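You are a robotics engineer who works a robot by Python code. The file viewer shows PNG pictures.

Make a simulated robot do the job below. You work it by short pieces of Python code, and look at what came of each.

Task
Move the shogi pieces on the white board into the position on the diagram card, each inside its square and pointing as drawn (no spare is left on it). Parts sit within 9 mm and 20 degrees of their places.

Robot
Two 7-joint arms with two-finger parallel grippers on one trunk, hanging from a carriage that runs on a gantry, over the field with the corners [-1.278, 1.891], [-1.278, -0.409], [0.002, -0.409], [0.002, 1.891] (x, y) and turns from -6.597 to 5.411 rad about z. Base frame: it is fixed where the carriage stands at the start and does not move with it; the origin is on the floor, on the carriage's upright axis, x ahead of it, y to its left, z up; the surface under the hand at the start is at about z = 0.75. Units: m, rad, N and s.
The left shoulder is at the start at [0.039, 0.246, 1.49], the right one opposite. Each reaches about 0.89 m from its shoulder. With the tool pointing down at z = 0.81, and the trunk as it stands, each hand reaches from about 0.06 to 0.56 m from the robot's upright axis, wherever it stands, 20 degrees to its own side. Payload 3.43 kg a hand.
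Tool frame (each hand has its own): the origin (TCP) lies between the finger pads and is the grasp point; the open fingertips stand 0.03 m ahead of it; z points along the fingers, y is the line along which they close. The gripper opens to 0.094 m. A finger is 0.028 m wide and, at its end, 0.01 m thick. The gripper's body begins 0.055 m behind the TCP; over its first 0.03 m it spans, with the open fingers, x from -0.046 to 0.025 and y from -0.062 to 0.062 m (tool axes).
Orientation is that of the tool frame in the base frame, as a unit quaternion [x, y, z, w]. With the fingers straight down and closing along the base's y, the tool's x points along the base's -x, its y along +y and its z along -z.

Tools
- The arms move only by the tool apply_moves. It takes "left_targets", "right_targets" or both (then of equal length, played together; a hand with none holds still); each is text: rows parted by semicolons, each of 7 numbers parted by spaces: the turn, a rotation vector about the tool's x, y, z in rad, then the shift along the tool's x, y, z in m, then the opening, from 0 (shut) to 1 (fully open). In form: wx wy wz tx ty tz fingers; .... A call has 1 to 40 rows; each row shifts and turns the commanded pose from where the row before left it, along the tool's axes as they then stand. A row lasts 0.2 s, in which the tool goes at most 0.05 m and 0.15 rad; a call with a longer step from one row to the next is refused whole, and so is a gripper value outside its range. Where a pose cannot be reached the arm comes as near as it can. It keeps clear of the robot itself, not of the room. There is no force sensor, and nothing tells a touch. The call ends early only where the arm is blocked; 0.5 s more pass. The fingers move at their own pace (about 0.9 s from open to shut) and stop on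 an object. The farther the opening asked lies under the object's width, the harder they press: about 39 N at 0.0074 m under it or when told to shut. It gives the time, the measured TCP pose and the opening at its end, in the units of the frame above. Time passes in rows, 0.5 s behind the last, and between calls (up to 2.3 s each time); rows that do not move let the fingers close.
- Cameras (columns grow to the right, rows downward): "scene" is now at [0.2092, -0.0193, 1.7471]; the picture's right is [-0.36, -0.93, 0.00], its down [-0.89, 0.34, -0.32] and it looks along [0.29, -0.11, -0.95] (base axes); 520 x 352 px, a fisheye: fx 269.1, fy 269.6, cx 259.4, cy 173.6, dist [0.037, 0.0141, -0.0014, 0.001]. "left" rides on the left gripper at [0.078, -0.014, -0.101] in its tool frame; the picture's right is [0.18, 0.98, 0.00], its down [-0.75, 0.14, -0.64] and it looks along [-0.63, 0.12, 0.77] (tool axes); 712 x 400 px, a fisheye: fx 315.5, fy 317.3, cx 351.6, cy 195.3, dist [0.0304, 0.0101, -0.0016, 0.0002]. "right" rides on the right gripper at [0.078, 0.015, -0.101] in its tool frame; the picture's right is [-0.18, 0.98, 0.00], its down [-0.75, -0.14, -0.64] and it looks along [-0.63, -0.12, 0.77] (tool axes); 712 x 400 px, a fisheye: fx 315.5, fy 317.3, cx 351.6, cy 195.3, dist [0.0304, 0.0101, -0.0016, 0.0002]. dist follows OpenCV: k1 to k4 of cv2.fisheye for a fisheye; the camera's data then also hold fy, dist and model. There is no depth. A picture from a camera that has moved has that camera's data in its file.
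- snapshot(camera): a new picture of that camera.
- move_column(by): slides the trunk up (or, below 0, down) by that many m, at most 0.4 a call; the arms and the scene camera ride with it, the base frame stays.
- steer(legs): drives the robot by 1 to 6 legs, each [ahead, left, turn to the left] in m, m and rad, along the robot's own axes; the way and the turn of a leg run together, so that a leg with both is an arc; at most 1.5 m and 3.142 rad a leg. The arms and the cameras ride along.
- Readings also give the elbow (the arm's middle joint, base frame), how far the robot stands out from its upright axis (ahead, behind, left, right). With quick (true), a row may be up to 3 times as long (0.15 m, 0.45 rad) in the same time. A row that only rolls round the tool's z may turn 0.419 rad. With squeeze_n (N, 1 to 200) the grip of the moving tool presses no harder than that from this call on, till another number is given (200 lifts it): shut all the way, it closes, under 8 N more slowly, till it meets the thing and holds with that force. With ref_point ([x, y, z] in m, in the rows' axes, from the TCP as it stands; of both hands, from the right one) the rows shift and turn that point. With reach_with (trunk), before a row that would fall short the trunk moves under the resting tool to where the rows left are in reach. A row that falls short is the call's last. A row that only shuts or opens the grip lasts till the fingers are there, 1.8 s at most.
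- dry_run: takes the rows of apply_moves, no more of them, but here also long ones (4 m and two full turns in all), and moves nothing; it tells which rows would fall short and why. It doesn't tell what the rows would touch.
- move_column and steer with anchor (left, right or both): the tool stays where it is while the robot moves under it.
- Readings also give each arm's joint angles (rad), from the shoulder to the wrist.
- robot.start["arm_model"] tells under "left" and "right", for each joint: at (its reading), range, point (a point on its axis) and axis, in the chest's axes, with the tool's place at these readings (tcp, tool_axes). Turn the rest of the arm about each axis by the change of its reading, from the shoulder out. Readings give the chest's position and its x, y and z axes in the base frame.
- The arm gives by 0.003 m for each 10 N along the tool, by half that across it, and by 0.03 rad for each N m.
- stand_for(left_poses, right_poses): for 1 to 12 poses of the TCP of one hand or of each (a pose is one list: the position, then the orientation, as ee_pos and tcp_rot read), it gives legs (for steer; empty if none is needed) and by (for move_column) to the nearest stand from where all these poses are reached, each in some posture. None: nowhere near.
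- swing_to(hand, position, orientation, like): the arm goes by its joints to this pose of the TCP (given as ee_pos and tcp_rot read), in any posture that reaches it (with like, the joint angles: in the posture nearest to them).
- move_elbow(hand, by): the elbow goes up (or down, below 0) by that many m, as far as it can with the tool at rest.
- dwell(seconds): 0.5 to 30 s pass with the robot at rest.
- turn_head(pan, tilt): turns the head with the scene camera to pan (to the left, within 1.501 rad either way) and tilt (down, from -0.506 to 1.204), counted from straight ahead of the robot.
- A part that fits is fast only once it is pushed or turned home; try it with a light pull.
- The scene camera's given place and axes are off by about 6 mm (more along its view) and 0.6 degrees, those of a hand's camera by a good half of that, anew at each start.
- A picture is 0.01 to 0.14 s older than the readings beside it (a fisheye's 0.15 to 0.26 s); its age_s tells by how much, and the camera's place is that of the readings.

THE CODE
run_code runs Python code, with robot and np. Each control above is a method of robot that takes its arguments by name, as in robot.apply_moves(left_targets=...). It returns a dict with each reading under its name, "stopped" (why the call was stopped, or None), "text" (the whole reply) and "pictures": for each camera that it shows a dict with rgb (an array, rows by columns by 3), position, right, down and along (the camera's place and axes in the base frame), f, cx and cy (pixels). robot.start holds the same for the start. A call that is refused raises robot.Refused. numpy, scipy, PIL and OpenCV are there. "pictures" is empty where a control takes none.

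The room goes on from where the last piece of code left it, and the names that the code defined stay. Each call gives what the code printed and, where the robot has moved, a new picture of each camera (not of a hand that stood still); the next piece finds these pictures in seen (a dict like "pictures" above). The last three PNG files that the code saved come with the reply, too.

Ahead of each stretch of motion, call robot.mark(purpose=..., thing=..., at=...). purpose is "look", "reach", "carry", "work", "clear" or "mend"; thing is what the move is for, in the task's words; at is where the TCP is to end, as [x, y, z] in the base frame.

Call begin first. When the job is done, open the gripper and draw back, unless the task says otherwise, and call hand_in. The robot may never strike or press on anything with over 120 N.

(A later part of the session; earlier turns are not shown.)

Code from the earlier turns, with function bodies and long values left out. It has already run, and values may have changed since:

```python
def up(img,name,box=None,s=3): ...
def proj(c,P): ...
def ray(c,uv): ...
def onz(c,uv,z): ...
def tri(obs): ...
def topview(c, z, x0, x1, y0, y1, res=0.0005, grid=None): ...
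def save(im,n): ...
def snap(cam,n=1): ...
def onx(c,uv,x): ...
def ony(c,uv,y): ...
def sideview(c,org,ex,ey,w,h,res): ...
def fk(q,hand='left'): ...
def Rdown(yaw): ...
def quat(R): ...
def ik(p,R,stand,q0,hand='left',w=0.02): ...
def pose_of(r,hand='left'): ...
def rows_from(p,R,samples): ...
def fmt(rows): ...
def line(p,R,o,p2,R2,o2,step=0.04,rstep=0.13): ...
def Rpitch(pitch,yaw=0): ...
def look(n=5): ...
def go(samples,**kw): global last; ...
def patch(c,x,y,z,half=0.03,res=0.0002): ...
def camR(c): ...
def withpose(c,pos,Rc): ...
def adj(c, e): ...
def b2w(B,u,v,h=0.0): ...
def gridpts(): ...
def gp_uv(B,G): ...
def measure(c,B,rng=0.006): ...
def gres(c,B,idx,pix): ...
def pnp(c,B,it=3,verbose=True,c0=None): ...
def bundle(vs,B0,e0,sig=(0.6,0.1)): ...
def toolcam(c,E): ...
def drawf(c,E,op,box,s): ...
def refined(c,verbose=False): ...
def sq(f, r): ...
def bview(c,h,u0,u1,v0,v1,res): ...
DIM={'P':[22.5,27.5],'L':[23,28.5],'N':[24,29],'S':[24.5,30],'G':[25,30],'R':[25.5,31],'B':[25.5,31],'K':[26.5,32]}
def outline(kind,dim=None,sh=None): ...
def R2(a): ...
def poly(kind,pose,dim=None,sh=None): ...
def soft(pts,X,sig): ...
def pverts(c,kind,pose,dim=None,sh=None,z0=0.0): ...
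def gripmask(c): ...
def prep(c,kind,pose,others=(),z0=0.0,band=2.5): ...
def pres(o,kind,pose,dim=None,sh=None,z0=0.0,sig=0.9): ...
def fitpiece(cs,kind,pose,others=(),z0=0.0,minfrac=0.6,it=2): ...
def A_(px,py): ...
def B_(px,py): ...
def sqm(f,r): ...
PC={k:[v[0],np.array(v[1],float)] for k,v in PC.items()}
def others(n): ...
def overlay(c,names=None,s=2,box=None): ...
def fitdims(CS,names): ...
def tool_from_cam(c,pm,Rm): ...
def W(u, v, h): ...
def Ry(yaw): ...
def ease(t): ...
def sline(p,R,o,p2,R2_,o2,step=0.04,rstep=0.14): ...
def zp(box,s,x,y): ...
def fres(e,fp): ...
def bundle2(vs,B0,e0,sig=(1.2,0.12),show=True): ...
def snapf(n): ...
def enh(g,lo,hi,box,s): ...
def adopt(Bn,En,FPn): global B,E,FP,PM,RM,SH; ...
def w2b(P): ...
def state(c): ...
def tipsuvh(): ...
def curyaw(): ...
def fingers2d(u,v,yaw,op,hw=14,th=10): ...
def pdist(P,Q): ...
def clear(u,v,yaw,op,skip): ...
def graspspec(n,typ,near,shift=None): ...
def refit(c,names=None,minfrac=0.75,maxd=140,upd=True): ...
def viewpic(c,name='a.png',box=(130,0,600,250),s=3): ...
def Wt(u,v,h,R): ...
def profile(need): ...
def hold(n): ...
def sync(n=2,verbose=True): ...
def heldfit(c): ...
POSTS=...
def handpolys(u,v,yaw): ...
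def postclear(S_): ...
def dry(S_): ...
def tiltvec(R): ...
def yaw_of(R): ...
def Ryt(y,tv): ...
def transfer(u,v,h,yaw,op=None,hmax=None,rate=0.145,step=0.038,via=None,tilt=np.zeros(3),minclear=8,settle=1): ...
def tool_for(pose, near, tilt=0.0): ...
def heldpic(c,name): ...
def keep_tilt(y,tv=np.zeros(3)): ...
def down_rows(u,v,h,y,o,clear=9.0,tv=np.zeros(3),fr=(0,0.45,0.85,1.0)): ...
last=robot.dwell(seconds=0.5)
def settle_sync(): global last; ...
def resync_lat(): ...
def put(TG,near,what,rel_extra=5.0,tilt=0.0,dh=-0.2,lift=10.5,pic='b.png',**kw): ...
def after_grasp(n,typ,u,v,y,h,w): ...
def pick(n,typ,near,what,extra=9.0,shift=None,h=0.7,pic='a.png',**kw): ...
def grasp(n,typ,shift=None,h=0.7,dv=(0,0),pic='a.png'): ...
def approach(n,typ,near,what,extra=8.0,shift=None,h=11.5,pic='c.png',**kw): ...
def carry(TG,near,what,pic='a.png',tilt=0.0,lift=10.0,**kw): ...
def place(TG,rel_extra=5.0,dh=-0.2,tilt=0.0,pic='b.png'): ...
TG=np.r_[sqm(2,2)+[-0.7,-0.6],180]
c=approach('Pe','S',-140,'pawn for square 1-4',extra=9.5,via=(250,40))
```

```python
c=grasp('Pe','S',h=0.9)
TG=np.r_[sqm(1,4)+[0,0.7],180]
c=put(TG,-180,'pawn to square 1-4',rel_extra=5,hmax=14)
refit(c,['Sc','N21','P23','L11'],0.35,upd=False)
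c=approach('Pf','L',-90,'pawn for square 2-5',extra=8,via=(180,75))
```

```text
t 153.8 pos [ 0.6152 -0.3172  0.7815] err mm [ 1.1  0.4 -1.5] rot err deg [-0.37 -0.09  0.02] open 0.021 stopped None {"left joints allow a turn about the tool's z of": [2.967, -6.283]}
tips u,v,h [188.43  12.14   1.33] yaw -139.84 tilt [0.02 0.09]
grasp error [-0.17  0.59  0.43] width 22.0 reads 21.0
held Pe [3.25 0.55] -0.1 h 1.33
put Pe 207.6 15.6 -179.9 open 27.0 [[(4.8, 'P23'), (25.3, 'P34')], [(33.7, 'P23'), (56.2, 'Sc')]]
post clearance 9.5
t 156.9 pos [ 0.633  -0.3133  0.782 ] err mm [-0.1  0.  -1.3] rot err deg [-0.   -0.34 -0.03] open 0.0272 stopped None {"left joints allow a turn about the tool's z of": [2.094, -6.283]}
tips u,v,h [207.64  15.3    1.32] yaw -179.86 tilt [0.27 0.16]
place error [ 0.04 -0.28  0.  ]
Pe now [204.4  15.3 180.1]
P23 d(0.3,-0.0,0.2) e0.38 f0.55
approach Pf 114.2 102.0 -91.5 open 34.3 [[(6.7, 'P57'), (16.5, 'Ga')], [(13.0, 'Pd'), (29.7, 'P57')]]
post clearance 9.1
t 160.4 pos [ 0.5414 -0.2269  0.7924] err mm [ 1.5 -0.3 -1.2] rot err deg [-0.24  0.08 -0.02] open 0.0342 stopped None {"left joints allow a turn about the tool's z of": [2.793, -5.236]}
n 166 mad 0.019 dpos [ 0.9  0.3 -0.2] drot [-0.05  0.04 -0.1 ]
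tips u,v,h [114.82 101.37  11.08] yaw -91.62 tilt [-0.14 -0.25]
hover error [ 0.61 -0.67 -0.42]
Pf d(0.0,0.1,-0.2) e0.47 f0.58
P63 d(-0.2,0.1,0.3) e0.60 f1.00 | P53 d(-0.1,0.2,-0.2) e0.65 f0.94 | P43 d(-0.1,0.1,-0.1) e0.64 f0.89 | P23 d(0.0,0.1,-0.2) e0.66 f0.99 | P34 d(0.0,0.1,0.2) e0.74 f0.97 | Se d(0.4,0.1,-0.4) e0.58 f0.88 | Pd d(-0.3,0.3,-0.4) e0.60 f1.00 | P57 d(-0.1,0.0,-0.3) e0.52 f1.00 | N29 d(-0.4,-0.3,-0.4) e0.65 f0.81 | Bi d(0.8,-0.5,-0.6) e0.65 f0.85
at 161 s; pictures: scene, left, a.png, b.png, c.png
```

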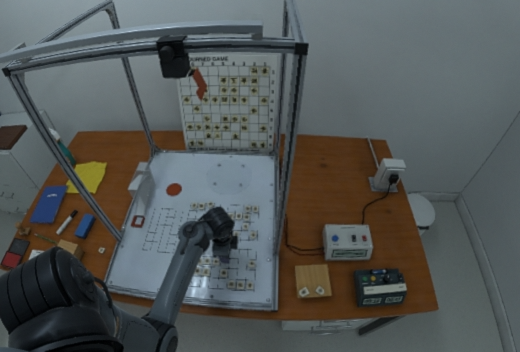

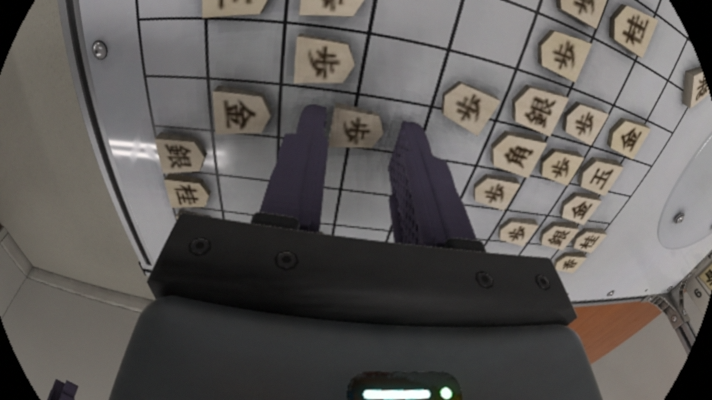

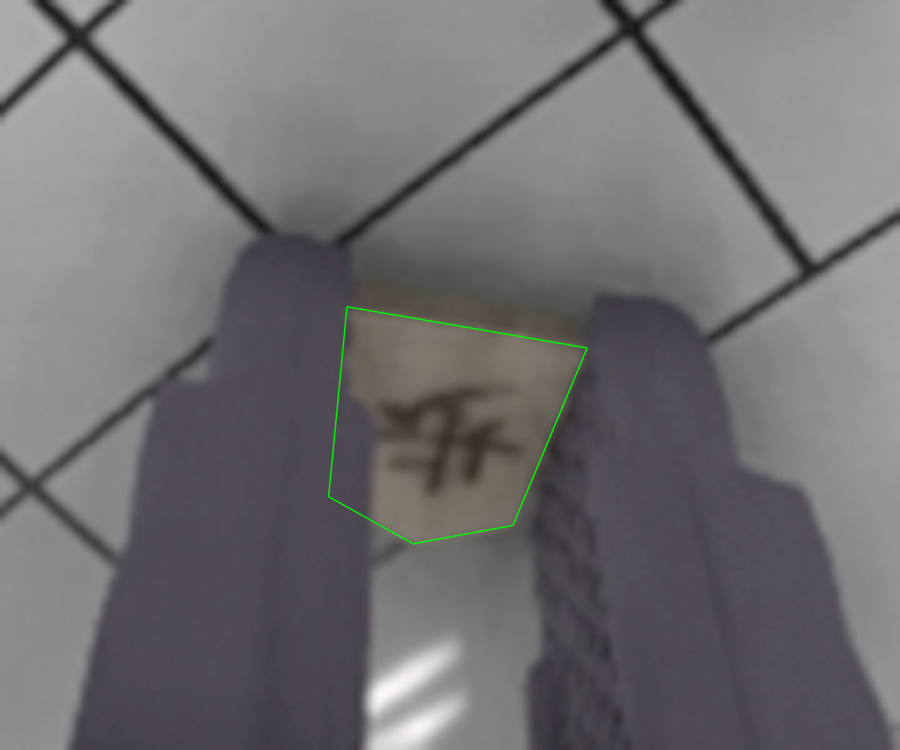

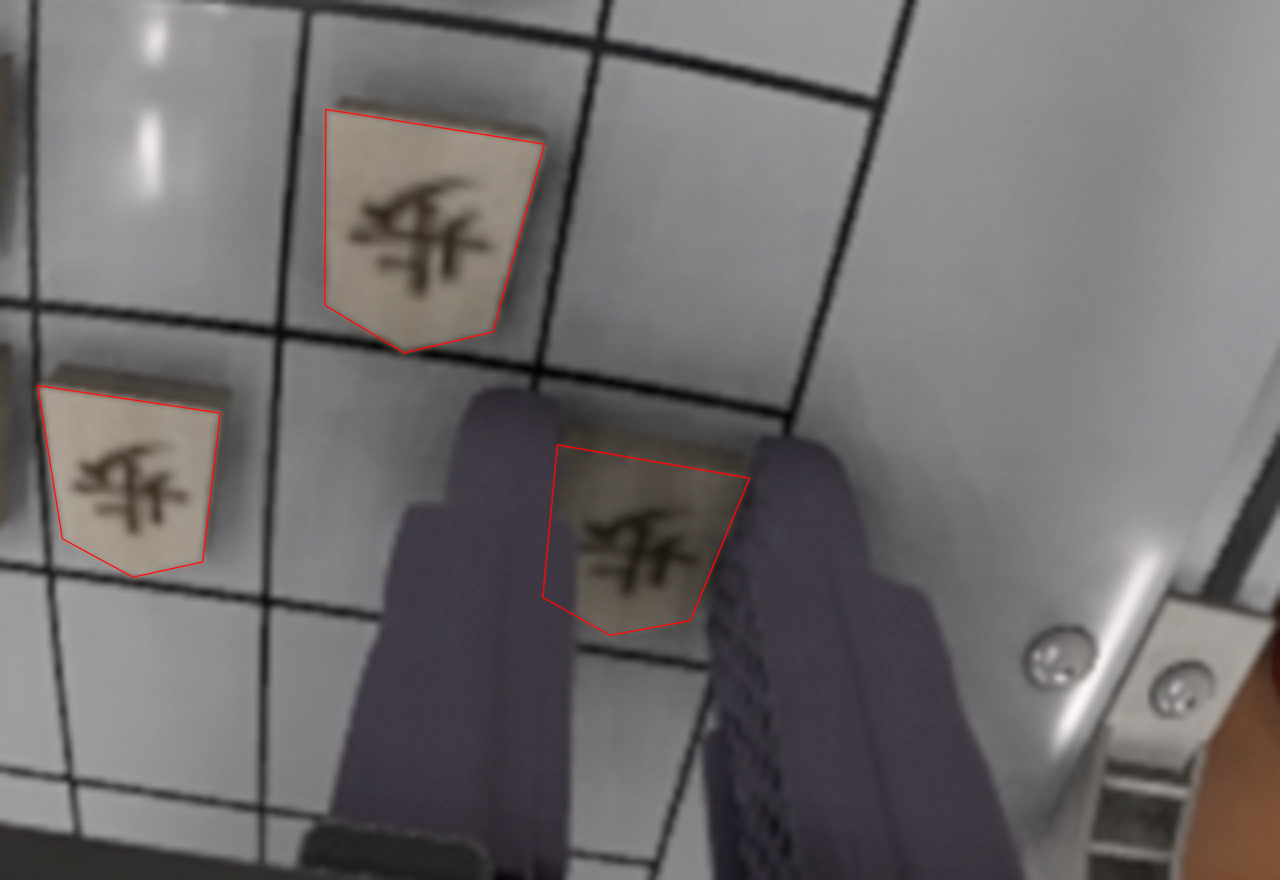

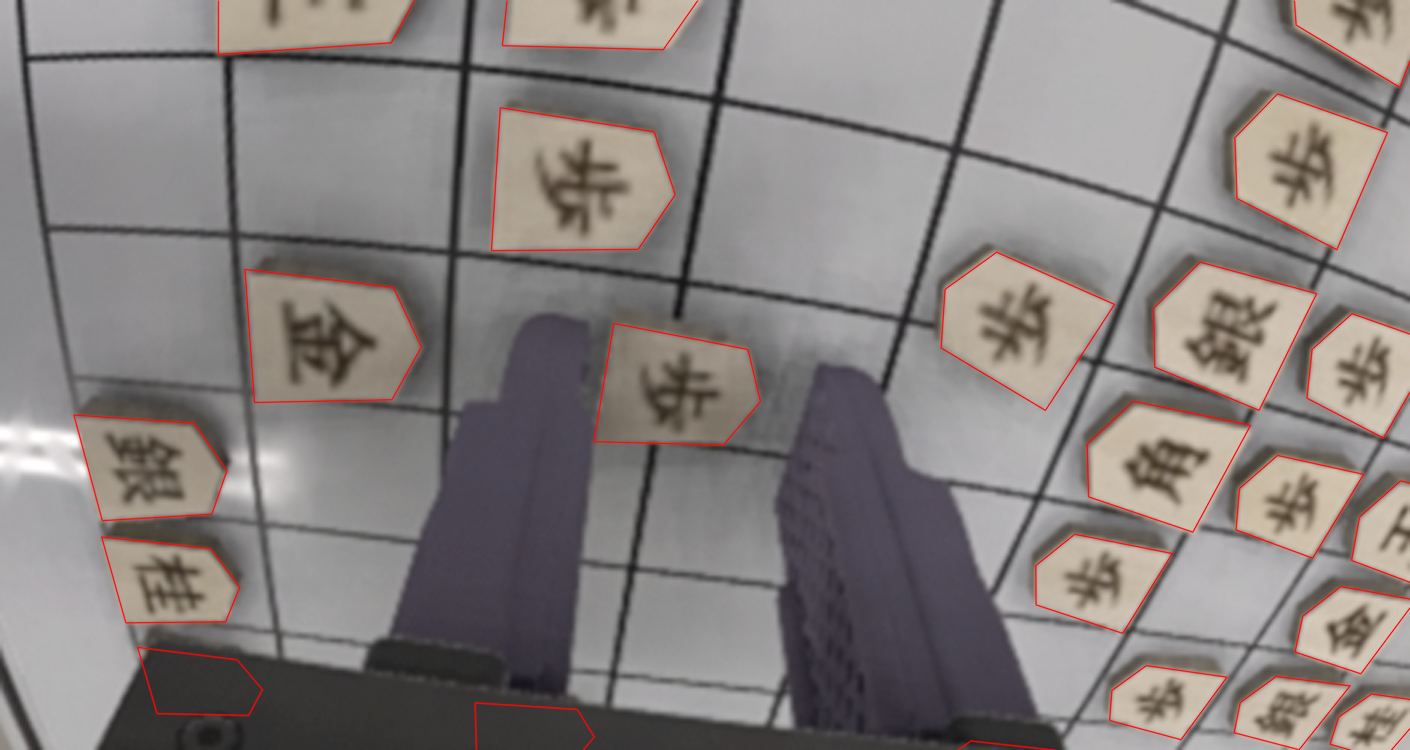

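```python
c=grasp('Pf','L')
TG=np.r_[sqm(2,5),0]
c=put(TG,-90,'pawn to square 2-5',rel_extra=6)
PC['N29'][1]+=[-0.3,-0.3,-0.5]; PC['S39'][1]+=[-0.3,-0.2,-0.6]
c=approach('N29','L',-90,'knight for square 3-7',extra=8,shift=-1.0)
```

```text
t 162.8 pos [ 0.5391 -0.227   0.7808] err mm [-0.9 -0.5 -2. ] rot err deg [ 0.17 -0.06 -0.19] open 0.0258 stopped None {"left joints allow a turn about the tool's z of": [2.793, -5.411]}
tips u,v,h [113.9  101.77   0.79] yaw -91.68 tilt [-0.13 -0.23]
grasp error [-0.31 -0.27  0.09] width 26.3 reads 25.8
held Pf [-0.28  0.3 ] 90.2 h 0.79
put Pf 167.2 44.4 -90.0 open 32.3 [[(36.2, 'P17'), (42.4, 'P34')], [(6.0, 'Pe'), (8.4, 'P34')]]
post clearance 54.4
t 165.3 pos [ 0.5933 -0.2823  0.7817] err mm [ 0.6  2.1 -1. ] rot err deg [0.41 0.08 0.3 ] open 0.0328 stopped None {"left joints allow a turn about the tool's z of": [3.84, -6.283]}
tips u,v,h [166.7   45.26   1.19] yaw -89.58 tilt [-0.19  0.26]
place error [-0.49  0.9   0.  ]
Pf now [166.7  45.5   0.4]
approach N29 17.4 44.0 -90.1 open 36.1 [[(5.0, 'S39'), (5.7, 'L19')], [(9.0, 'S39'), (9.1, 'L19')]]
post clearance 53.9
t 167.6 pos [ 0.4448 -0.2828  0.7909] err mm [ 1.8  1.6 -2.7] rot err deg [-0.16  0.    0.12] open 0.0355 stopped None {"left joints allow a turn about the tool's z of": [2.967, -4.887]}
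n 135 mad 0.015 dpos [-0.2  1.5 -0.2] drot [-0.06  0.2   0.01]
tips u,v,h [18.49 45.73 10.3 ] yaw -90.07 tilt [ 0.01 -0.28]
hover error [ 1.05  1.69 -1.2 ]

Ga d(0.7,0.0,-0.1) e0.67 f0.80 | S39 d(0.1,0.2,-0.9) e0.56 f0.76
at 168 s; pictures: scene, left, a.png, b.png, c.png
```

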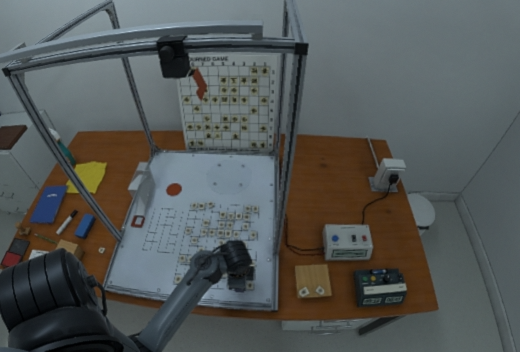

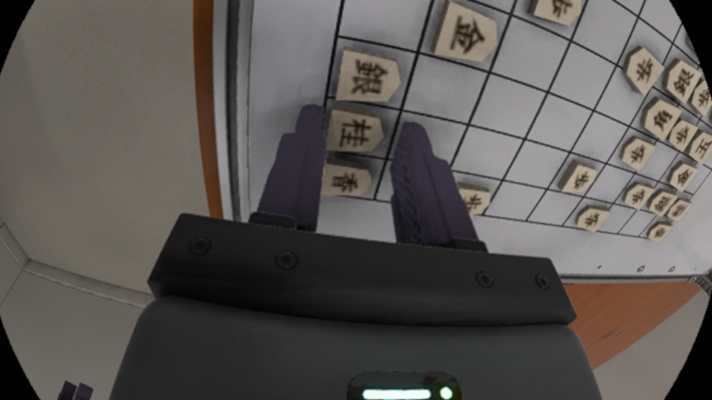

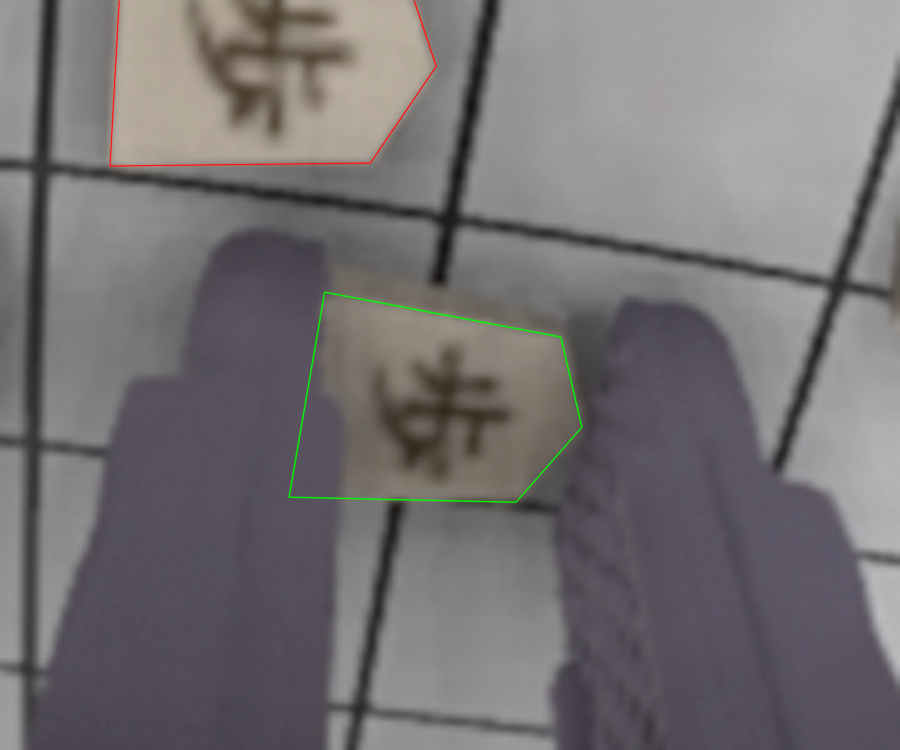

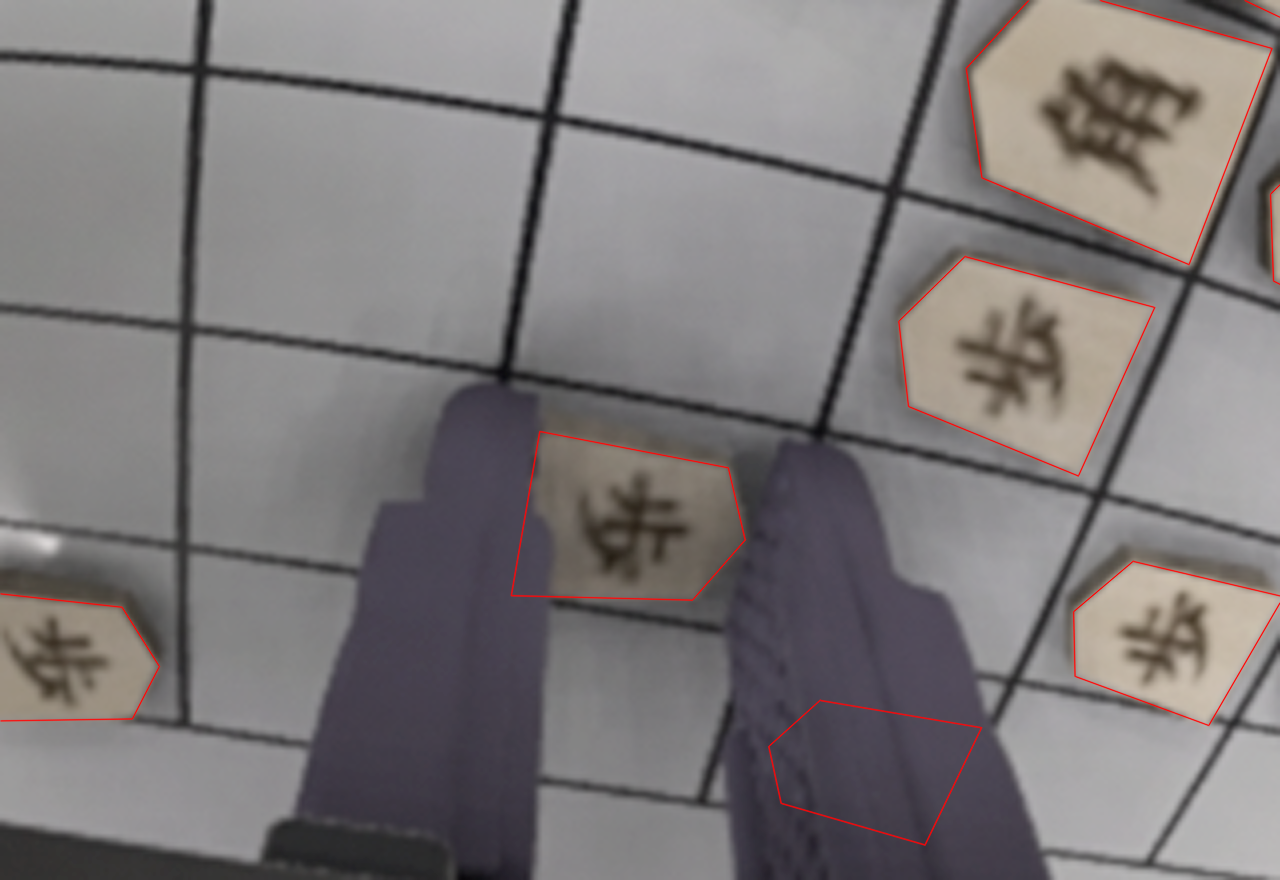

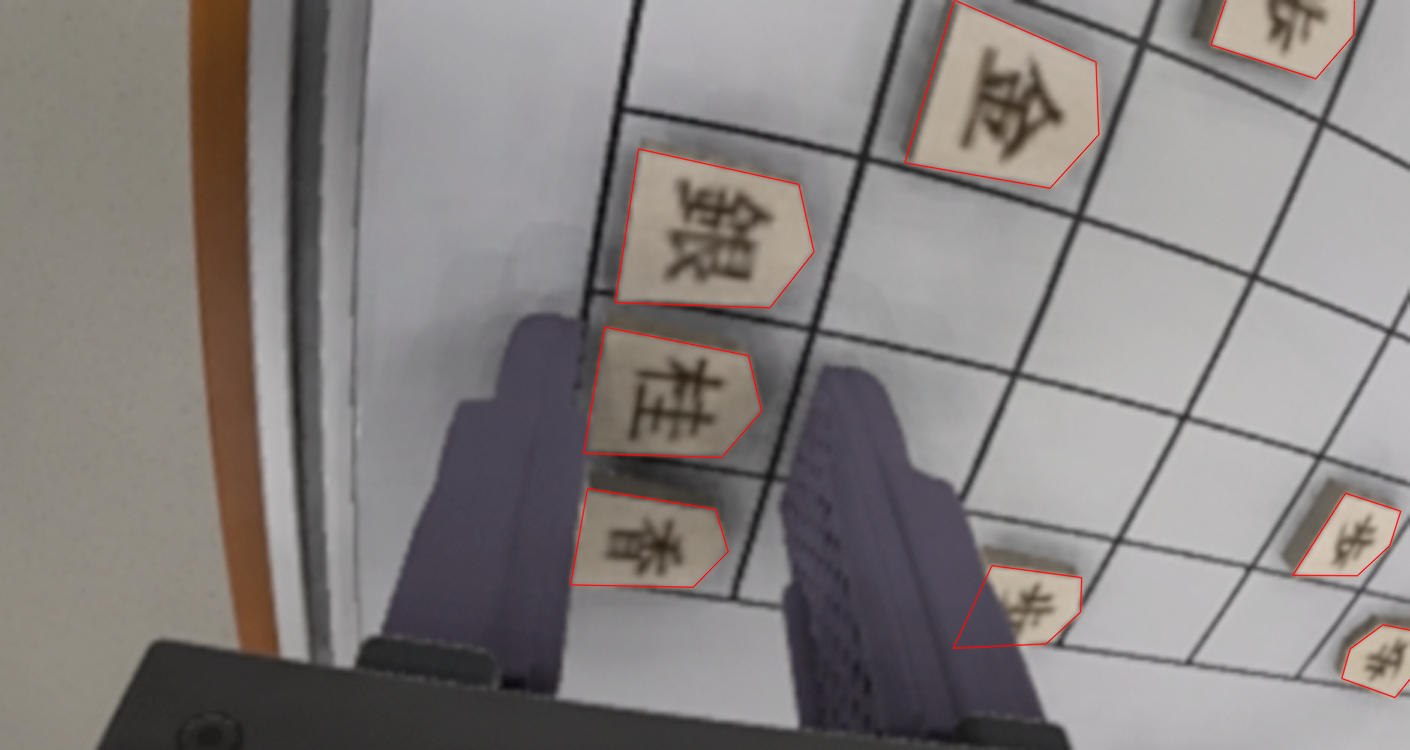

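```python
PC['Ga'][1]+=[0.6,0,0]
c=grasp('N29','L',shift=-1.0)
TG=np.r_[sqm(3,7),0]
c=put(TG,-90,'knight to square 3-7',rel_extra=5,pic='a.png')
c=pick('S39','S',0,'silver for square 5-6',extra=9,pic='b.png')
TG=np.r_[sqm(5,6)+[0,0.4],0]
c=put(TG,0,'silver to square 5-6',rel_extra=6,pic='c.png')
```

```text
t 170.1 pos [ 0.4422 -0.2868  0.7824] err mm [-0.8 -2.6 -0.4] rot err deg [ 0.04 -0.07 -0.52] open 0.0269 stopped None {"left joints allow a turn about the tool's z of": [3.142, -4.887]}
tips u,v,h [17.72 43.15  1.48] yaw -90.6 tilt [-0.04 -0.26]
grasp error [ 0.28 -0.89  0.78] width 28.1 reads 26.9
held N29 [-1.88 -0.3 ] 90.4 h 1.48
put N29 92.9 72.5 -90.0 open 33.1 [[(6.8, 'Ga'), (33.6, 'S39')], [(34.0, 'Pf'), (36.3, 'P17')]]
post clearance 54.3
t 172.7 pos [ 0.5176 -0.2556  0.7818] err mm [-0.9  0.5 -1.6] rot err deg [ 0.49 -0.49 -0.1 ] open 0.0331 stopped None {"left joints allow a turn about the tool's z of": [2.967, -5.236]}
tips u,v,h [92.88 73.41  1.42] yaw -90.04 tilt [0.41 0.29]
place error [-0.01  0.9   0.  ]
N29 now [92.9 75.3 -0. ]
pick S39 15.4 73.6 1.4 open 33.1 [[(20.5, 'L19'), (33.9, 'Ga')], [(13.1, 'Ga'), (49.4, 'K')]]
t 178.0 pos [ 0.4418 -0.2557  0.7821] err mm [ 0.8 -0.9 -0.7] rot err deg [-0.11 -0.   -0.16] open 0.0235 stopped None {"left joints allow a turn about the tool's z of": [4.538, -3.316]}
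tips u,v,h [16.18 72.25  1.33] yaw 1.48 tilt [ 0.   -0.21]
grasp error [ 0.78 -1.39  0.63] width 24.3 reads 23.5
held S39 [2.26 1.41] -0.0 h 1.33
put S39 127.8 134.3 0.0 open 30.3 [[(11.9, 'P57'), (12.0, 'Pd')], [(8.7, 'P67'), (12.3, 'P57')]]
t 181.1 pos [ 0.5531 -0.1933  0.781 ] err mm [-0.4  1.1 -2.3] rot err deg [0.   0.34 0.22] open 0.0301 stopped None {"left joints allow a turn about the tool's z of": [4.363, -3.84]}
tips u,v,h [127.23 133.83   0.7 ] yaw 0.28 tilt [-0.22 -0.03]
place error [-0.56 -0.47 -0.43]
S39 now [129.5 133.8   0.2]
at 181 s; pictures: scene, left, a.png, b.png, c.png
```

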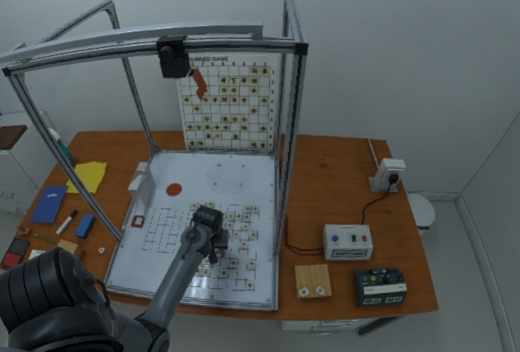

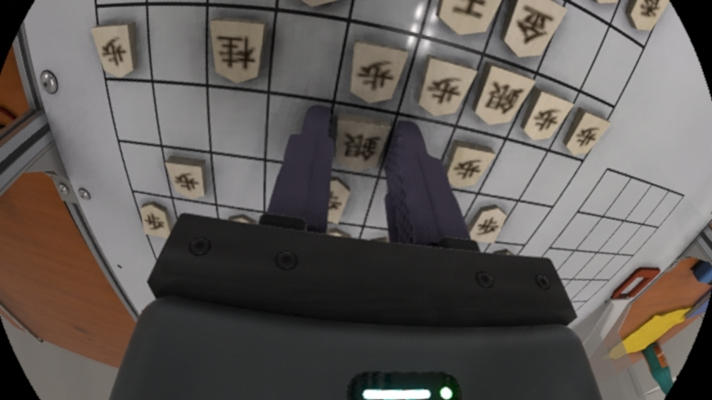

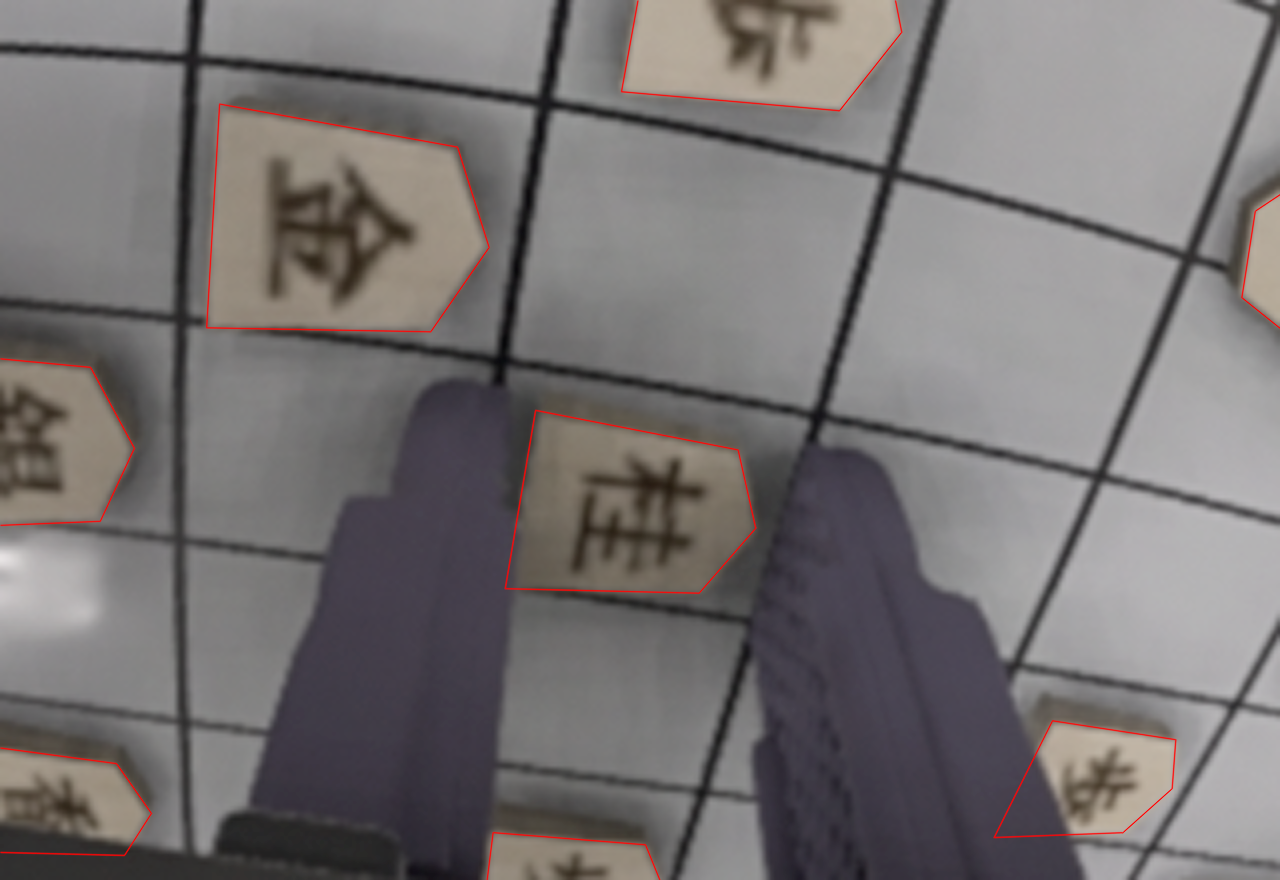

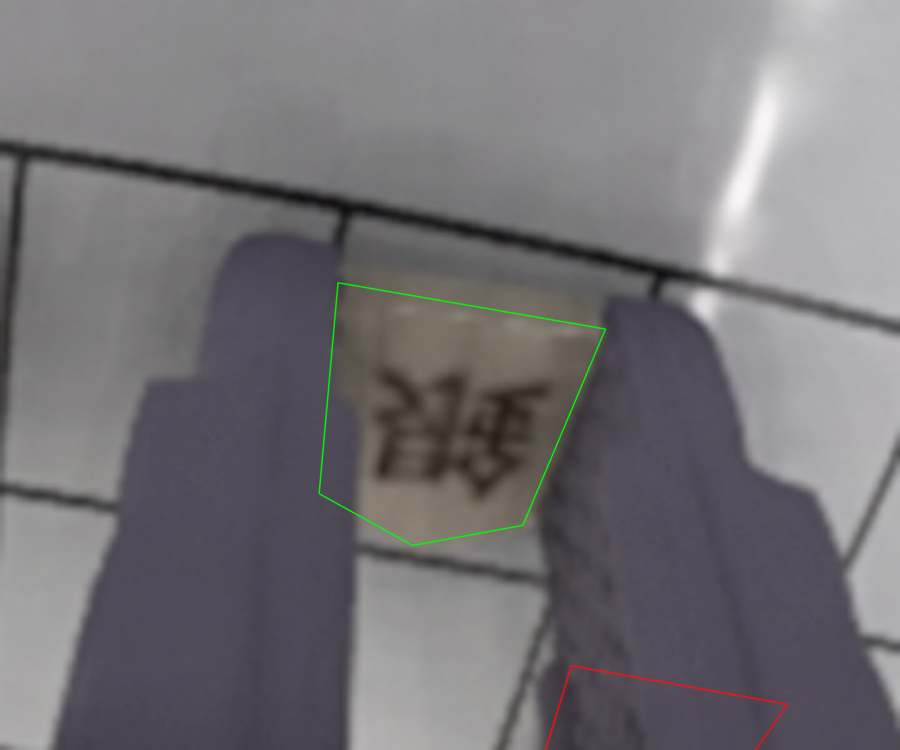

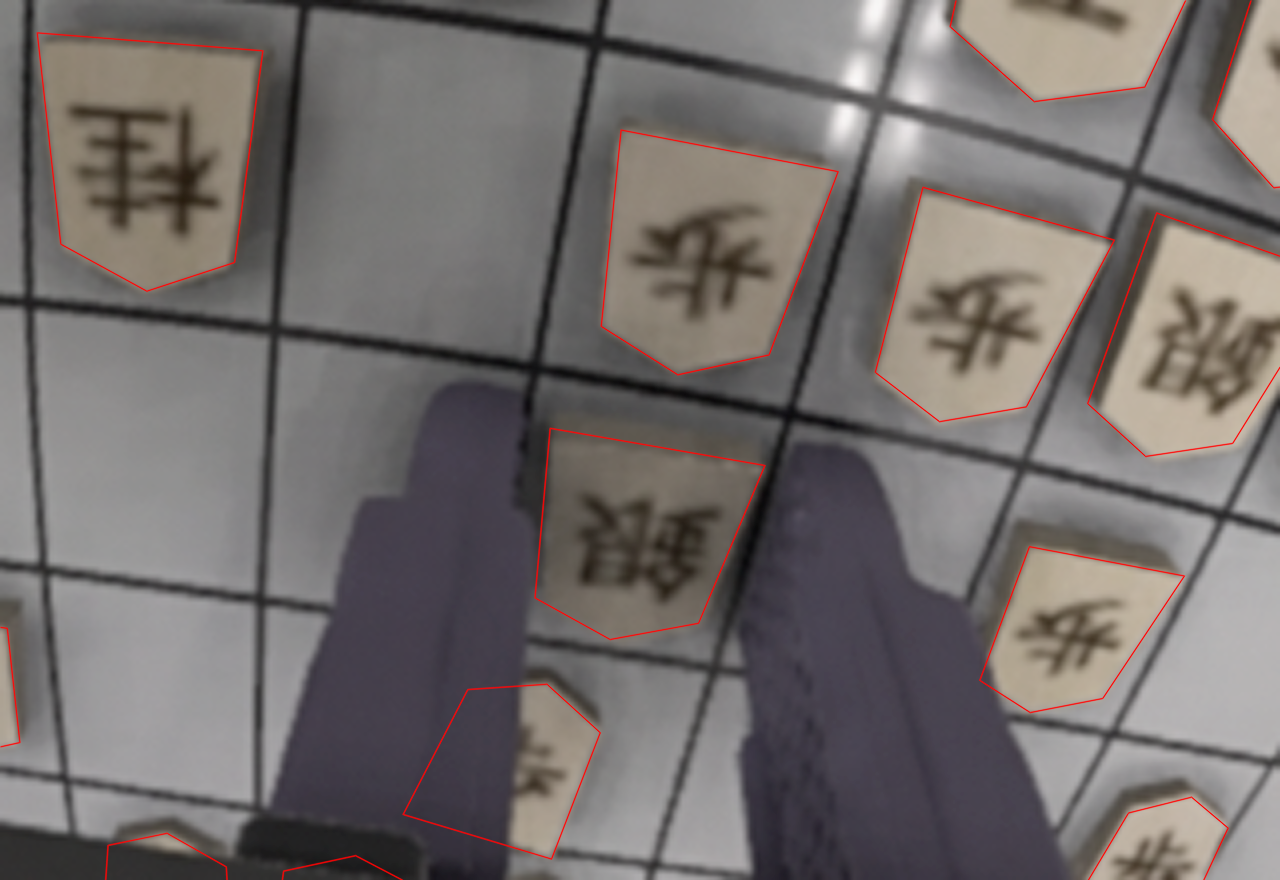

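```python
PC['Pd'][1]+=[-0.3,0.2,-0.4]
c=pick('Pd','S',-10,'pawn for square 3-6',extra=8.3,shift=-2.0,hmax=16)
TG=np.r_[sqm(3,6)+[0.8,-0.3],0]
c=carry(TG,-180,'pawn to square 3-6',pic='a.png')
c=place(TG,5)
print([ (s,clear(*graspspec('Ra','L',-50,s)[:3],DIM['R'][1]+7,'Ra')) for s in (0,-2,-3)])
```

```text
pick Pd 166.8 124.3 -12.4 open 30.3 [[(11.2, 'Bi'), (14.4, 'S39')], [(6.8, 'Se'), (13.5, 'P63')]]
t 184.3 pos [ 0.5918 -0.2036  0.7814] err mm [-0.7  0.9 -1.4] rot err deg [ 0.11 -0.01 -0.05] open 0.0212 stopped None {"left joints allow a turn about the tool's z of": [4.363, -4.189]}
tips u,v,h [166.05 124.28   0.91] yaw -12.48 tilt [0.06 0.07]
grasp error [-0.7  -0.    0.21] width 22.0 reads 21.2
held Pd [-1.32  0.15] 180.0 h 0.91
carry 129.5 74.1 -180.0 0.9 [[(11.7, 'N29'), (27.1, 'S39')], [(9.9, 'Pf'), (12.7, 'N29')]]
t 189.8 pos [ 0.5549 -0.2538  0.7933] err mm [-0.2  0.8  0.2] rot err deg [-0.   -0.11  0.07] open 0.0212 stopped None {"left joints allow a turn about the tool's z of": [1.396, -6.283]}
n 131 mad 0.03 dpos [ 1.  -0.  -0.3] drot [ 0.02 -0.03 -0.05]
tips u,v,h [129.26  75.07  11.21] yaw 180.02 tilt [0.09 0.14]
hover error [-0.26  0.97  0.31]
place Pd 129.5 74.1 -180.0 open 27.0 [[(13.0, 'N29'), (24.0, 'S39')], [(9.9, 'Pf'), (14.0, 'N29')]]
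t 191.7 pos [ 0.5554 -0.2545  0.7805] err mm [ 0.3  0.2 -2.4] rot err deg [-0.02 -0.02 -0.05] open 0.0273 stopped None {"left joints allow a turn about the tool's z of": [1.396, -6.283]}
tips u,v,h [ 1.2945e+02  7.3910e+01 -3.0000e-02] yaw 180.05 tilt [0.03 0.19]
place error [-0.07 -0.19 -0.74]
Pd now [1.308e+02 7.390e+01 1.000e-01]
[(0, [[(22.0, 'Rb'), (24.1, 'G52')], [(4.3, 'Rb'), (26.2, 'L91')]]), (-2, [[(23.5, 'Rb'), (24.1, 'G52')], [(5.5, 'Rb'), (28.2, 'L91')]]), (-3, [[(24.1, 'G52'), (24.2, 'Rb')], [(6.1, 'Rb'), (29.2, 'L91')]])]
at 192 s; pictures: scene, left, a.png, b.png
```

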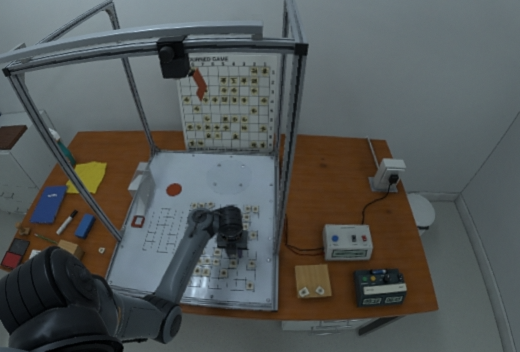

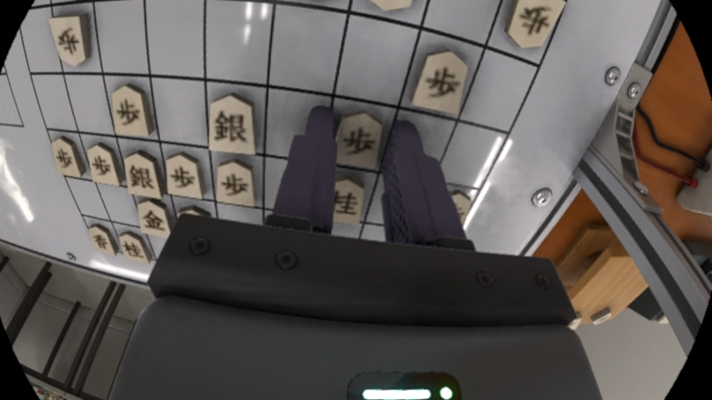

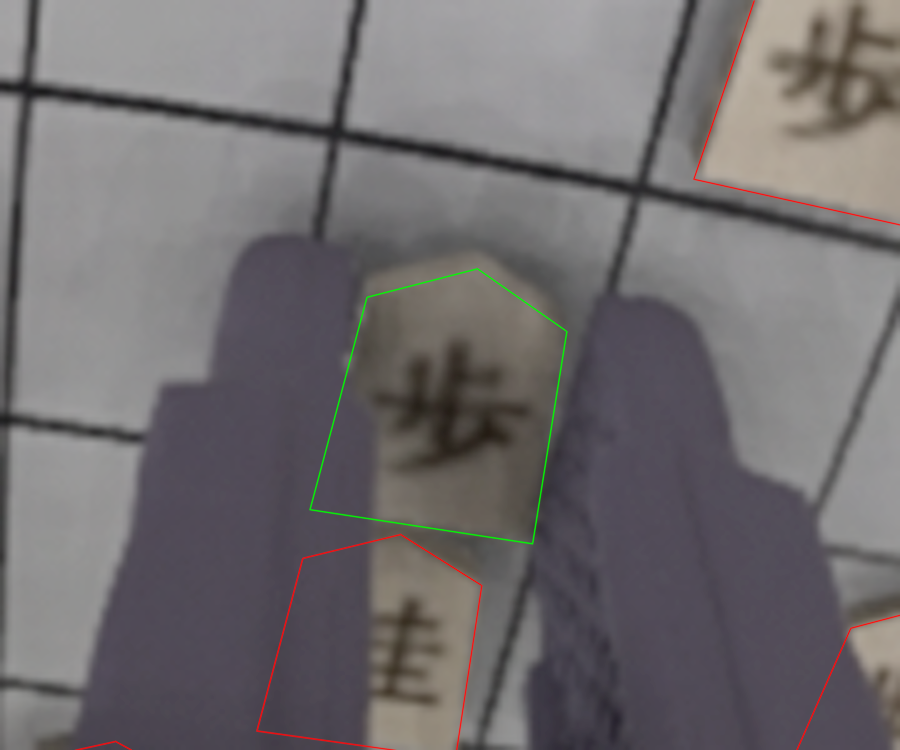

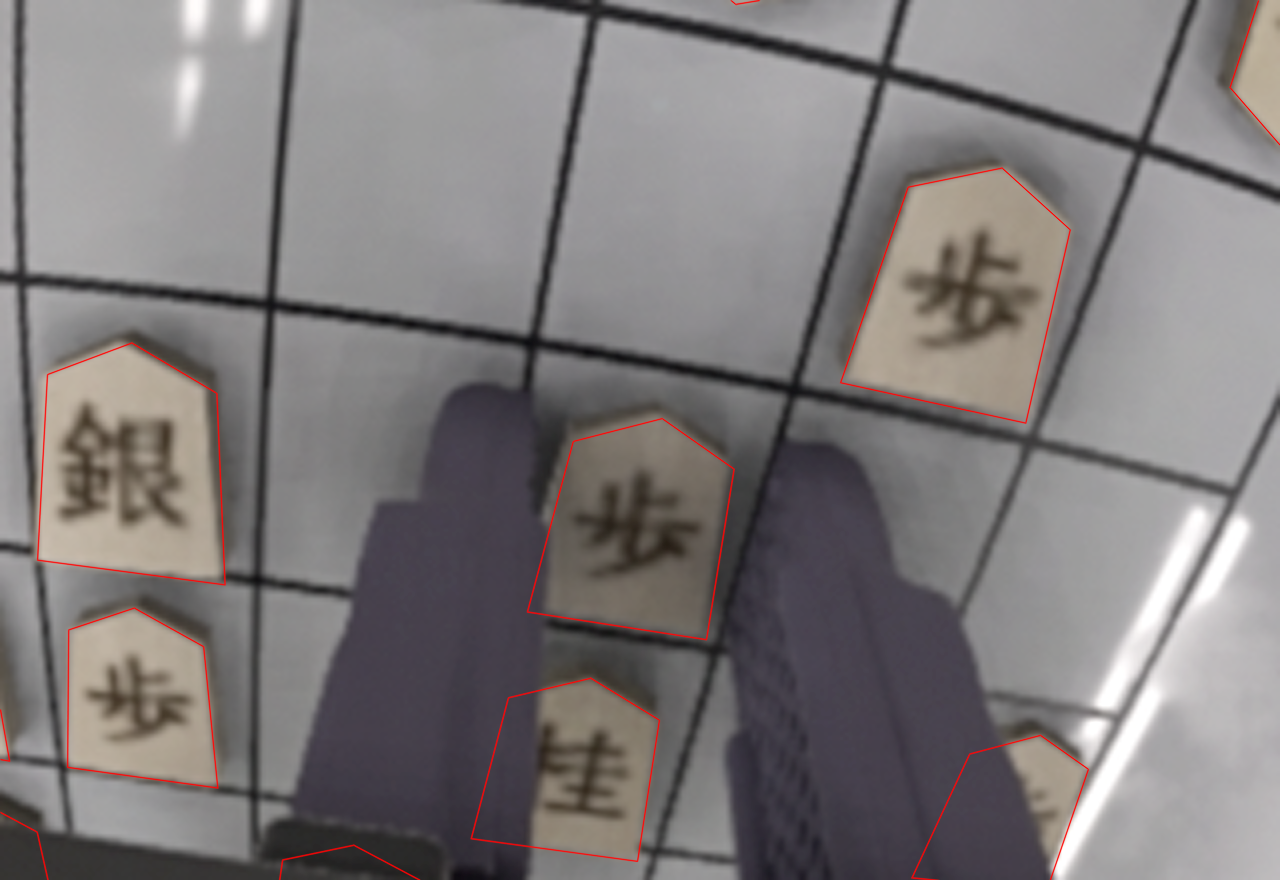

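```python
PC['Ra'][1]+=[0,0.4,0]
c=approach('Ra','L',-50,'rook for square 2-9',extra=7,shift=0)
c=grasp('Ra','L',shift=0,pic='b.png')
TG=np.r_[sqm(2,9)+[0,0.4],0]
c=carry(TG,-90,'rook to square 2-9',lift=11.5,pic='a.png')
```

```text
approach Ra 329.2 189.8 -52.5 open 36.8 [[(21.6, 'Rb'), (24.3, 'G52')], [(4.3, 'Rb'), (25.8, 'L91')]]
t 196.2 pos [ 0.7577 -0.1398  0.7928] err mm [ 2.6 -0.4 -0.8] rot err deg [-0.1   0.05 -0.2 ] open 0.0372 stopped None {"left joints allow a turn about the tool's z of": [4.712, -6.109]}
n 74 mad 0.034 dpos [0.5 0.  0.5] drot [-0.04  0.12 -0.02]
tips u,v,h [328.67 187.15  12.28] yaw -52.68 tilt [ 0.01 -0.28]
hover error [-0.54 -2.64  0.78]

L91 d(0.1,0.2,0.1) e0.74 f0.77 | Rb d(0.2,-0.1,-0.7) e0.69 f0.87
t 198.8 pos [ 0.7562 -0.1369  0.7805] err mm [ 1.1  2.4 -2.3] rot err deg [ 0.12 -0.05  0.26] open 0.0289 stopped None {"left joints allow a turn about the tool's z of": [3.491, -6.109]}
tips u,v,h [3.2910e+02 1.9015e+02 1.4000e-01] yaw -52.19 tilt [ 0.01 -0.27]
grasp error [-0.11  0.35 -0.56] width 29.8 reads 28.9
held Ra [ 0.35 -0.13] 89.7 h 0.14
carry 18.6 45.4 -90.0 0.1 [[(5.1, 'L19'), (37.8, 'Ga')], [(7.5, 'L19'), (32.2, 'Ga')]]
post clearance 55.4
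t 202.3 pos [ 0.4447 -0.2829  0.7926] err mm [ 0.6  0.2 -1.2] rot err deg [ 0.32  0.32 -0.35] open 0.0289 stopped None {"left joints allow a turn about the tool's z of": [2.967, -4.887]}
n 126 mad 0.016 dpos [1.6 1.5 0.2] drot [-0.14  0.1  -0.04]
tips u,v,h [18.5  47.31 11.84] yaw -90.21 tilt [-0.28  0.24]
hover error [-0.07  1.93  0.2 ]
at 203 s; pictures: scene, left, c.png, b.png, a.png
```

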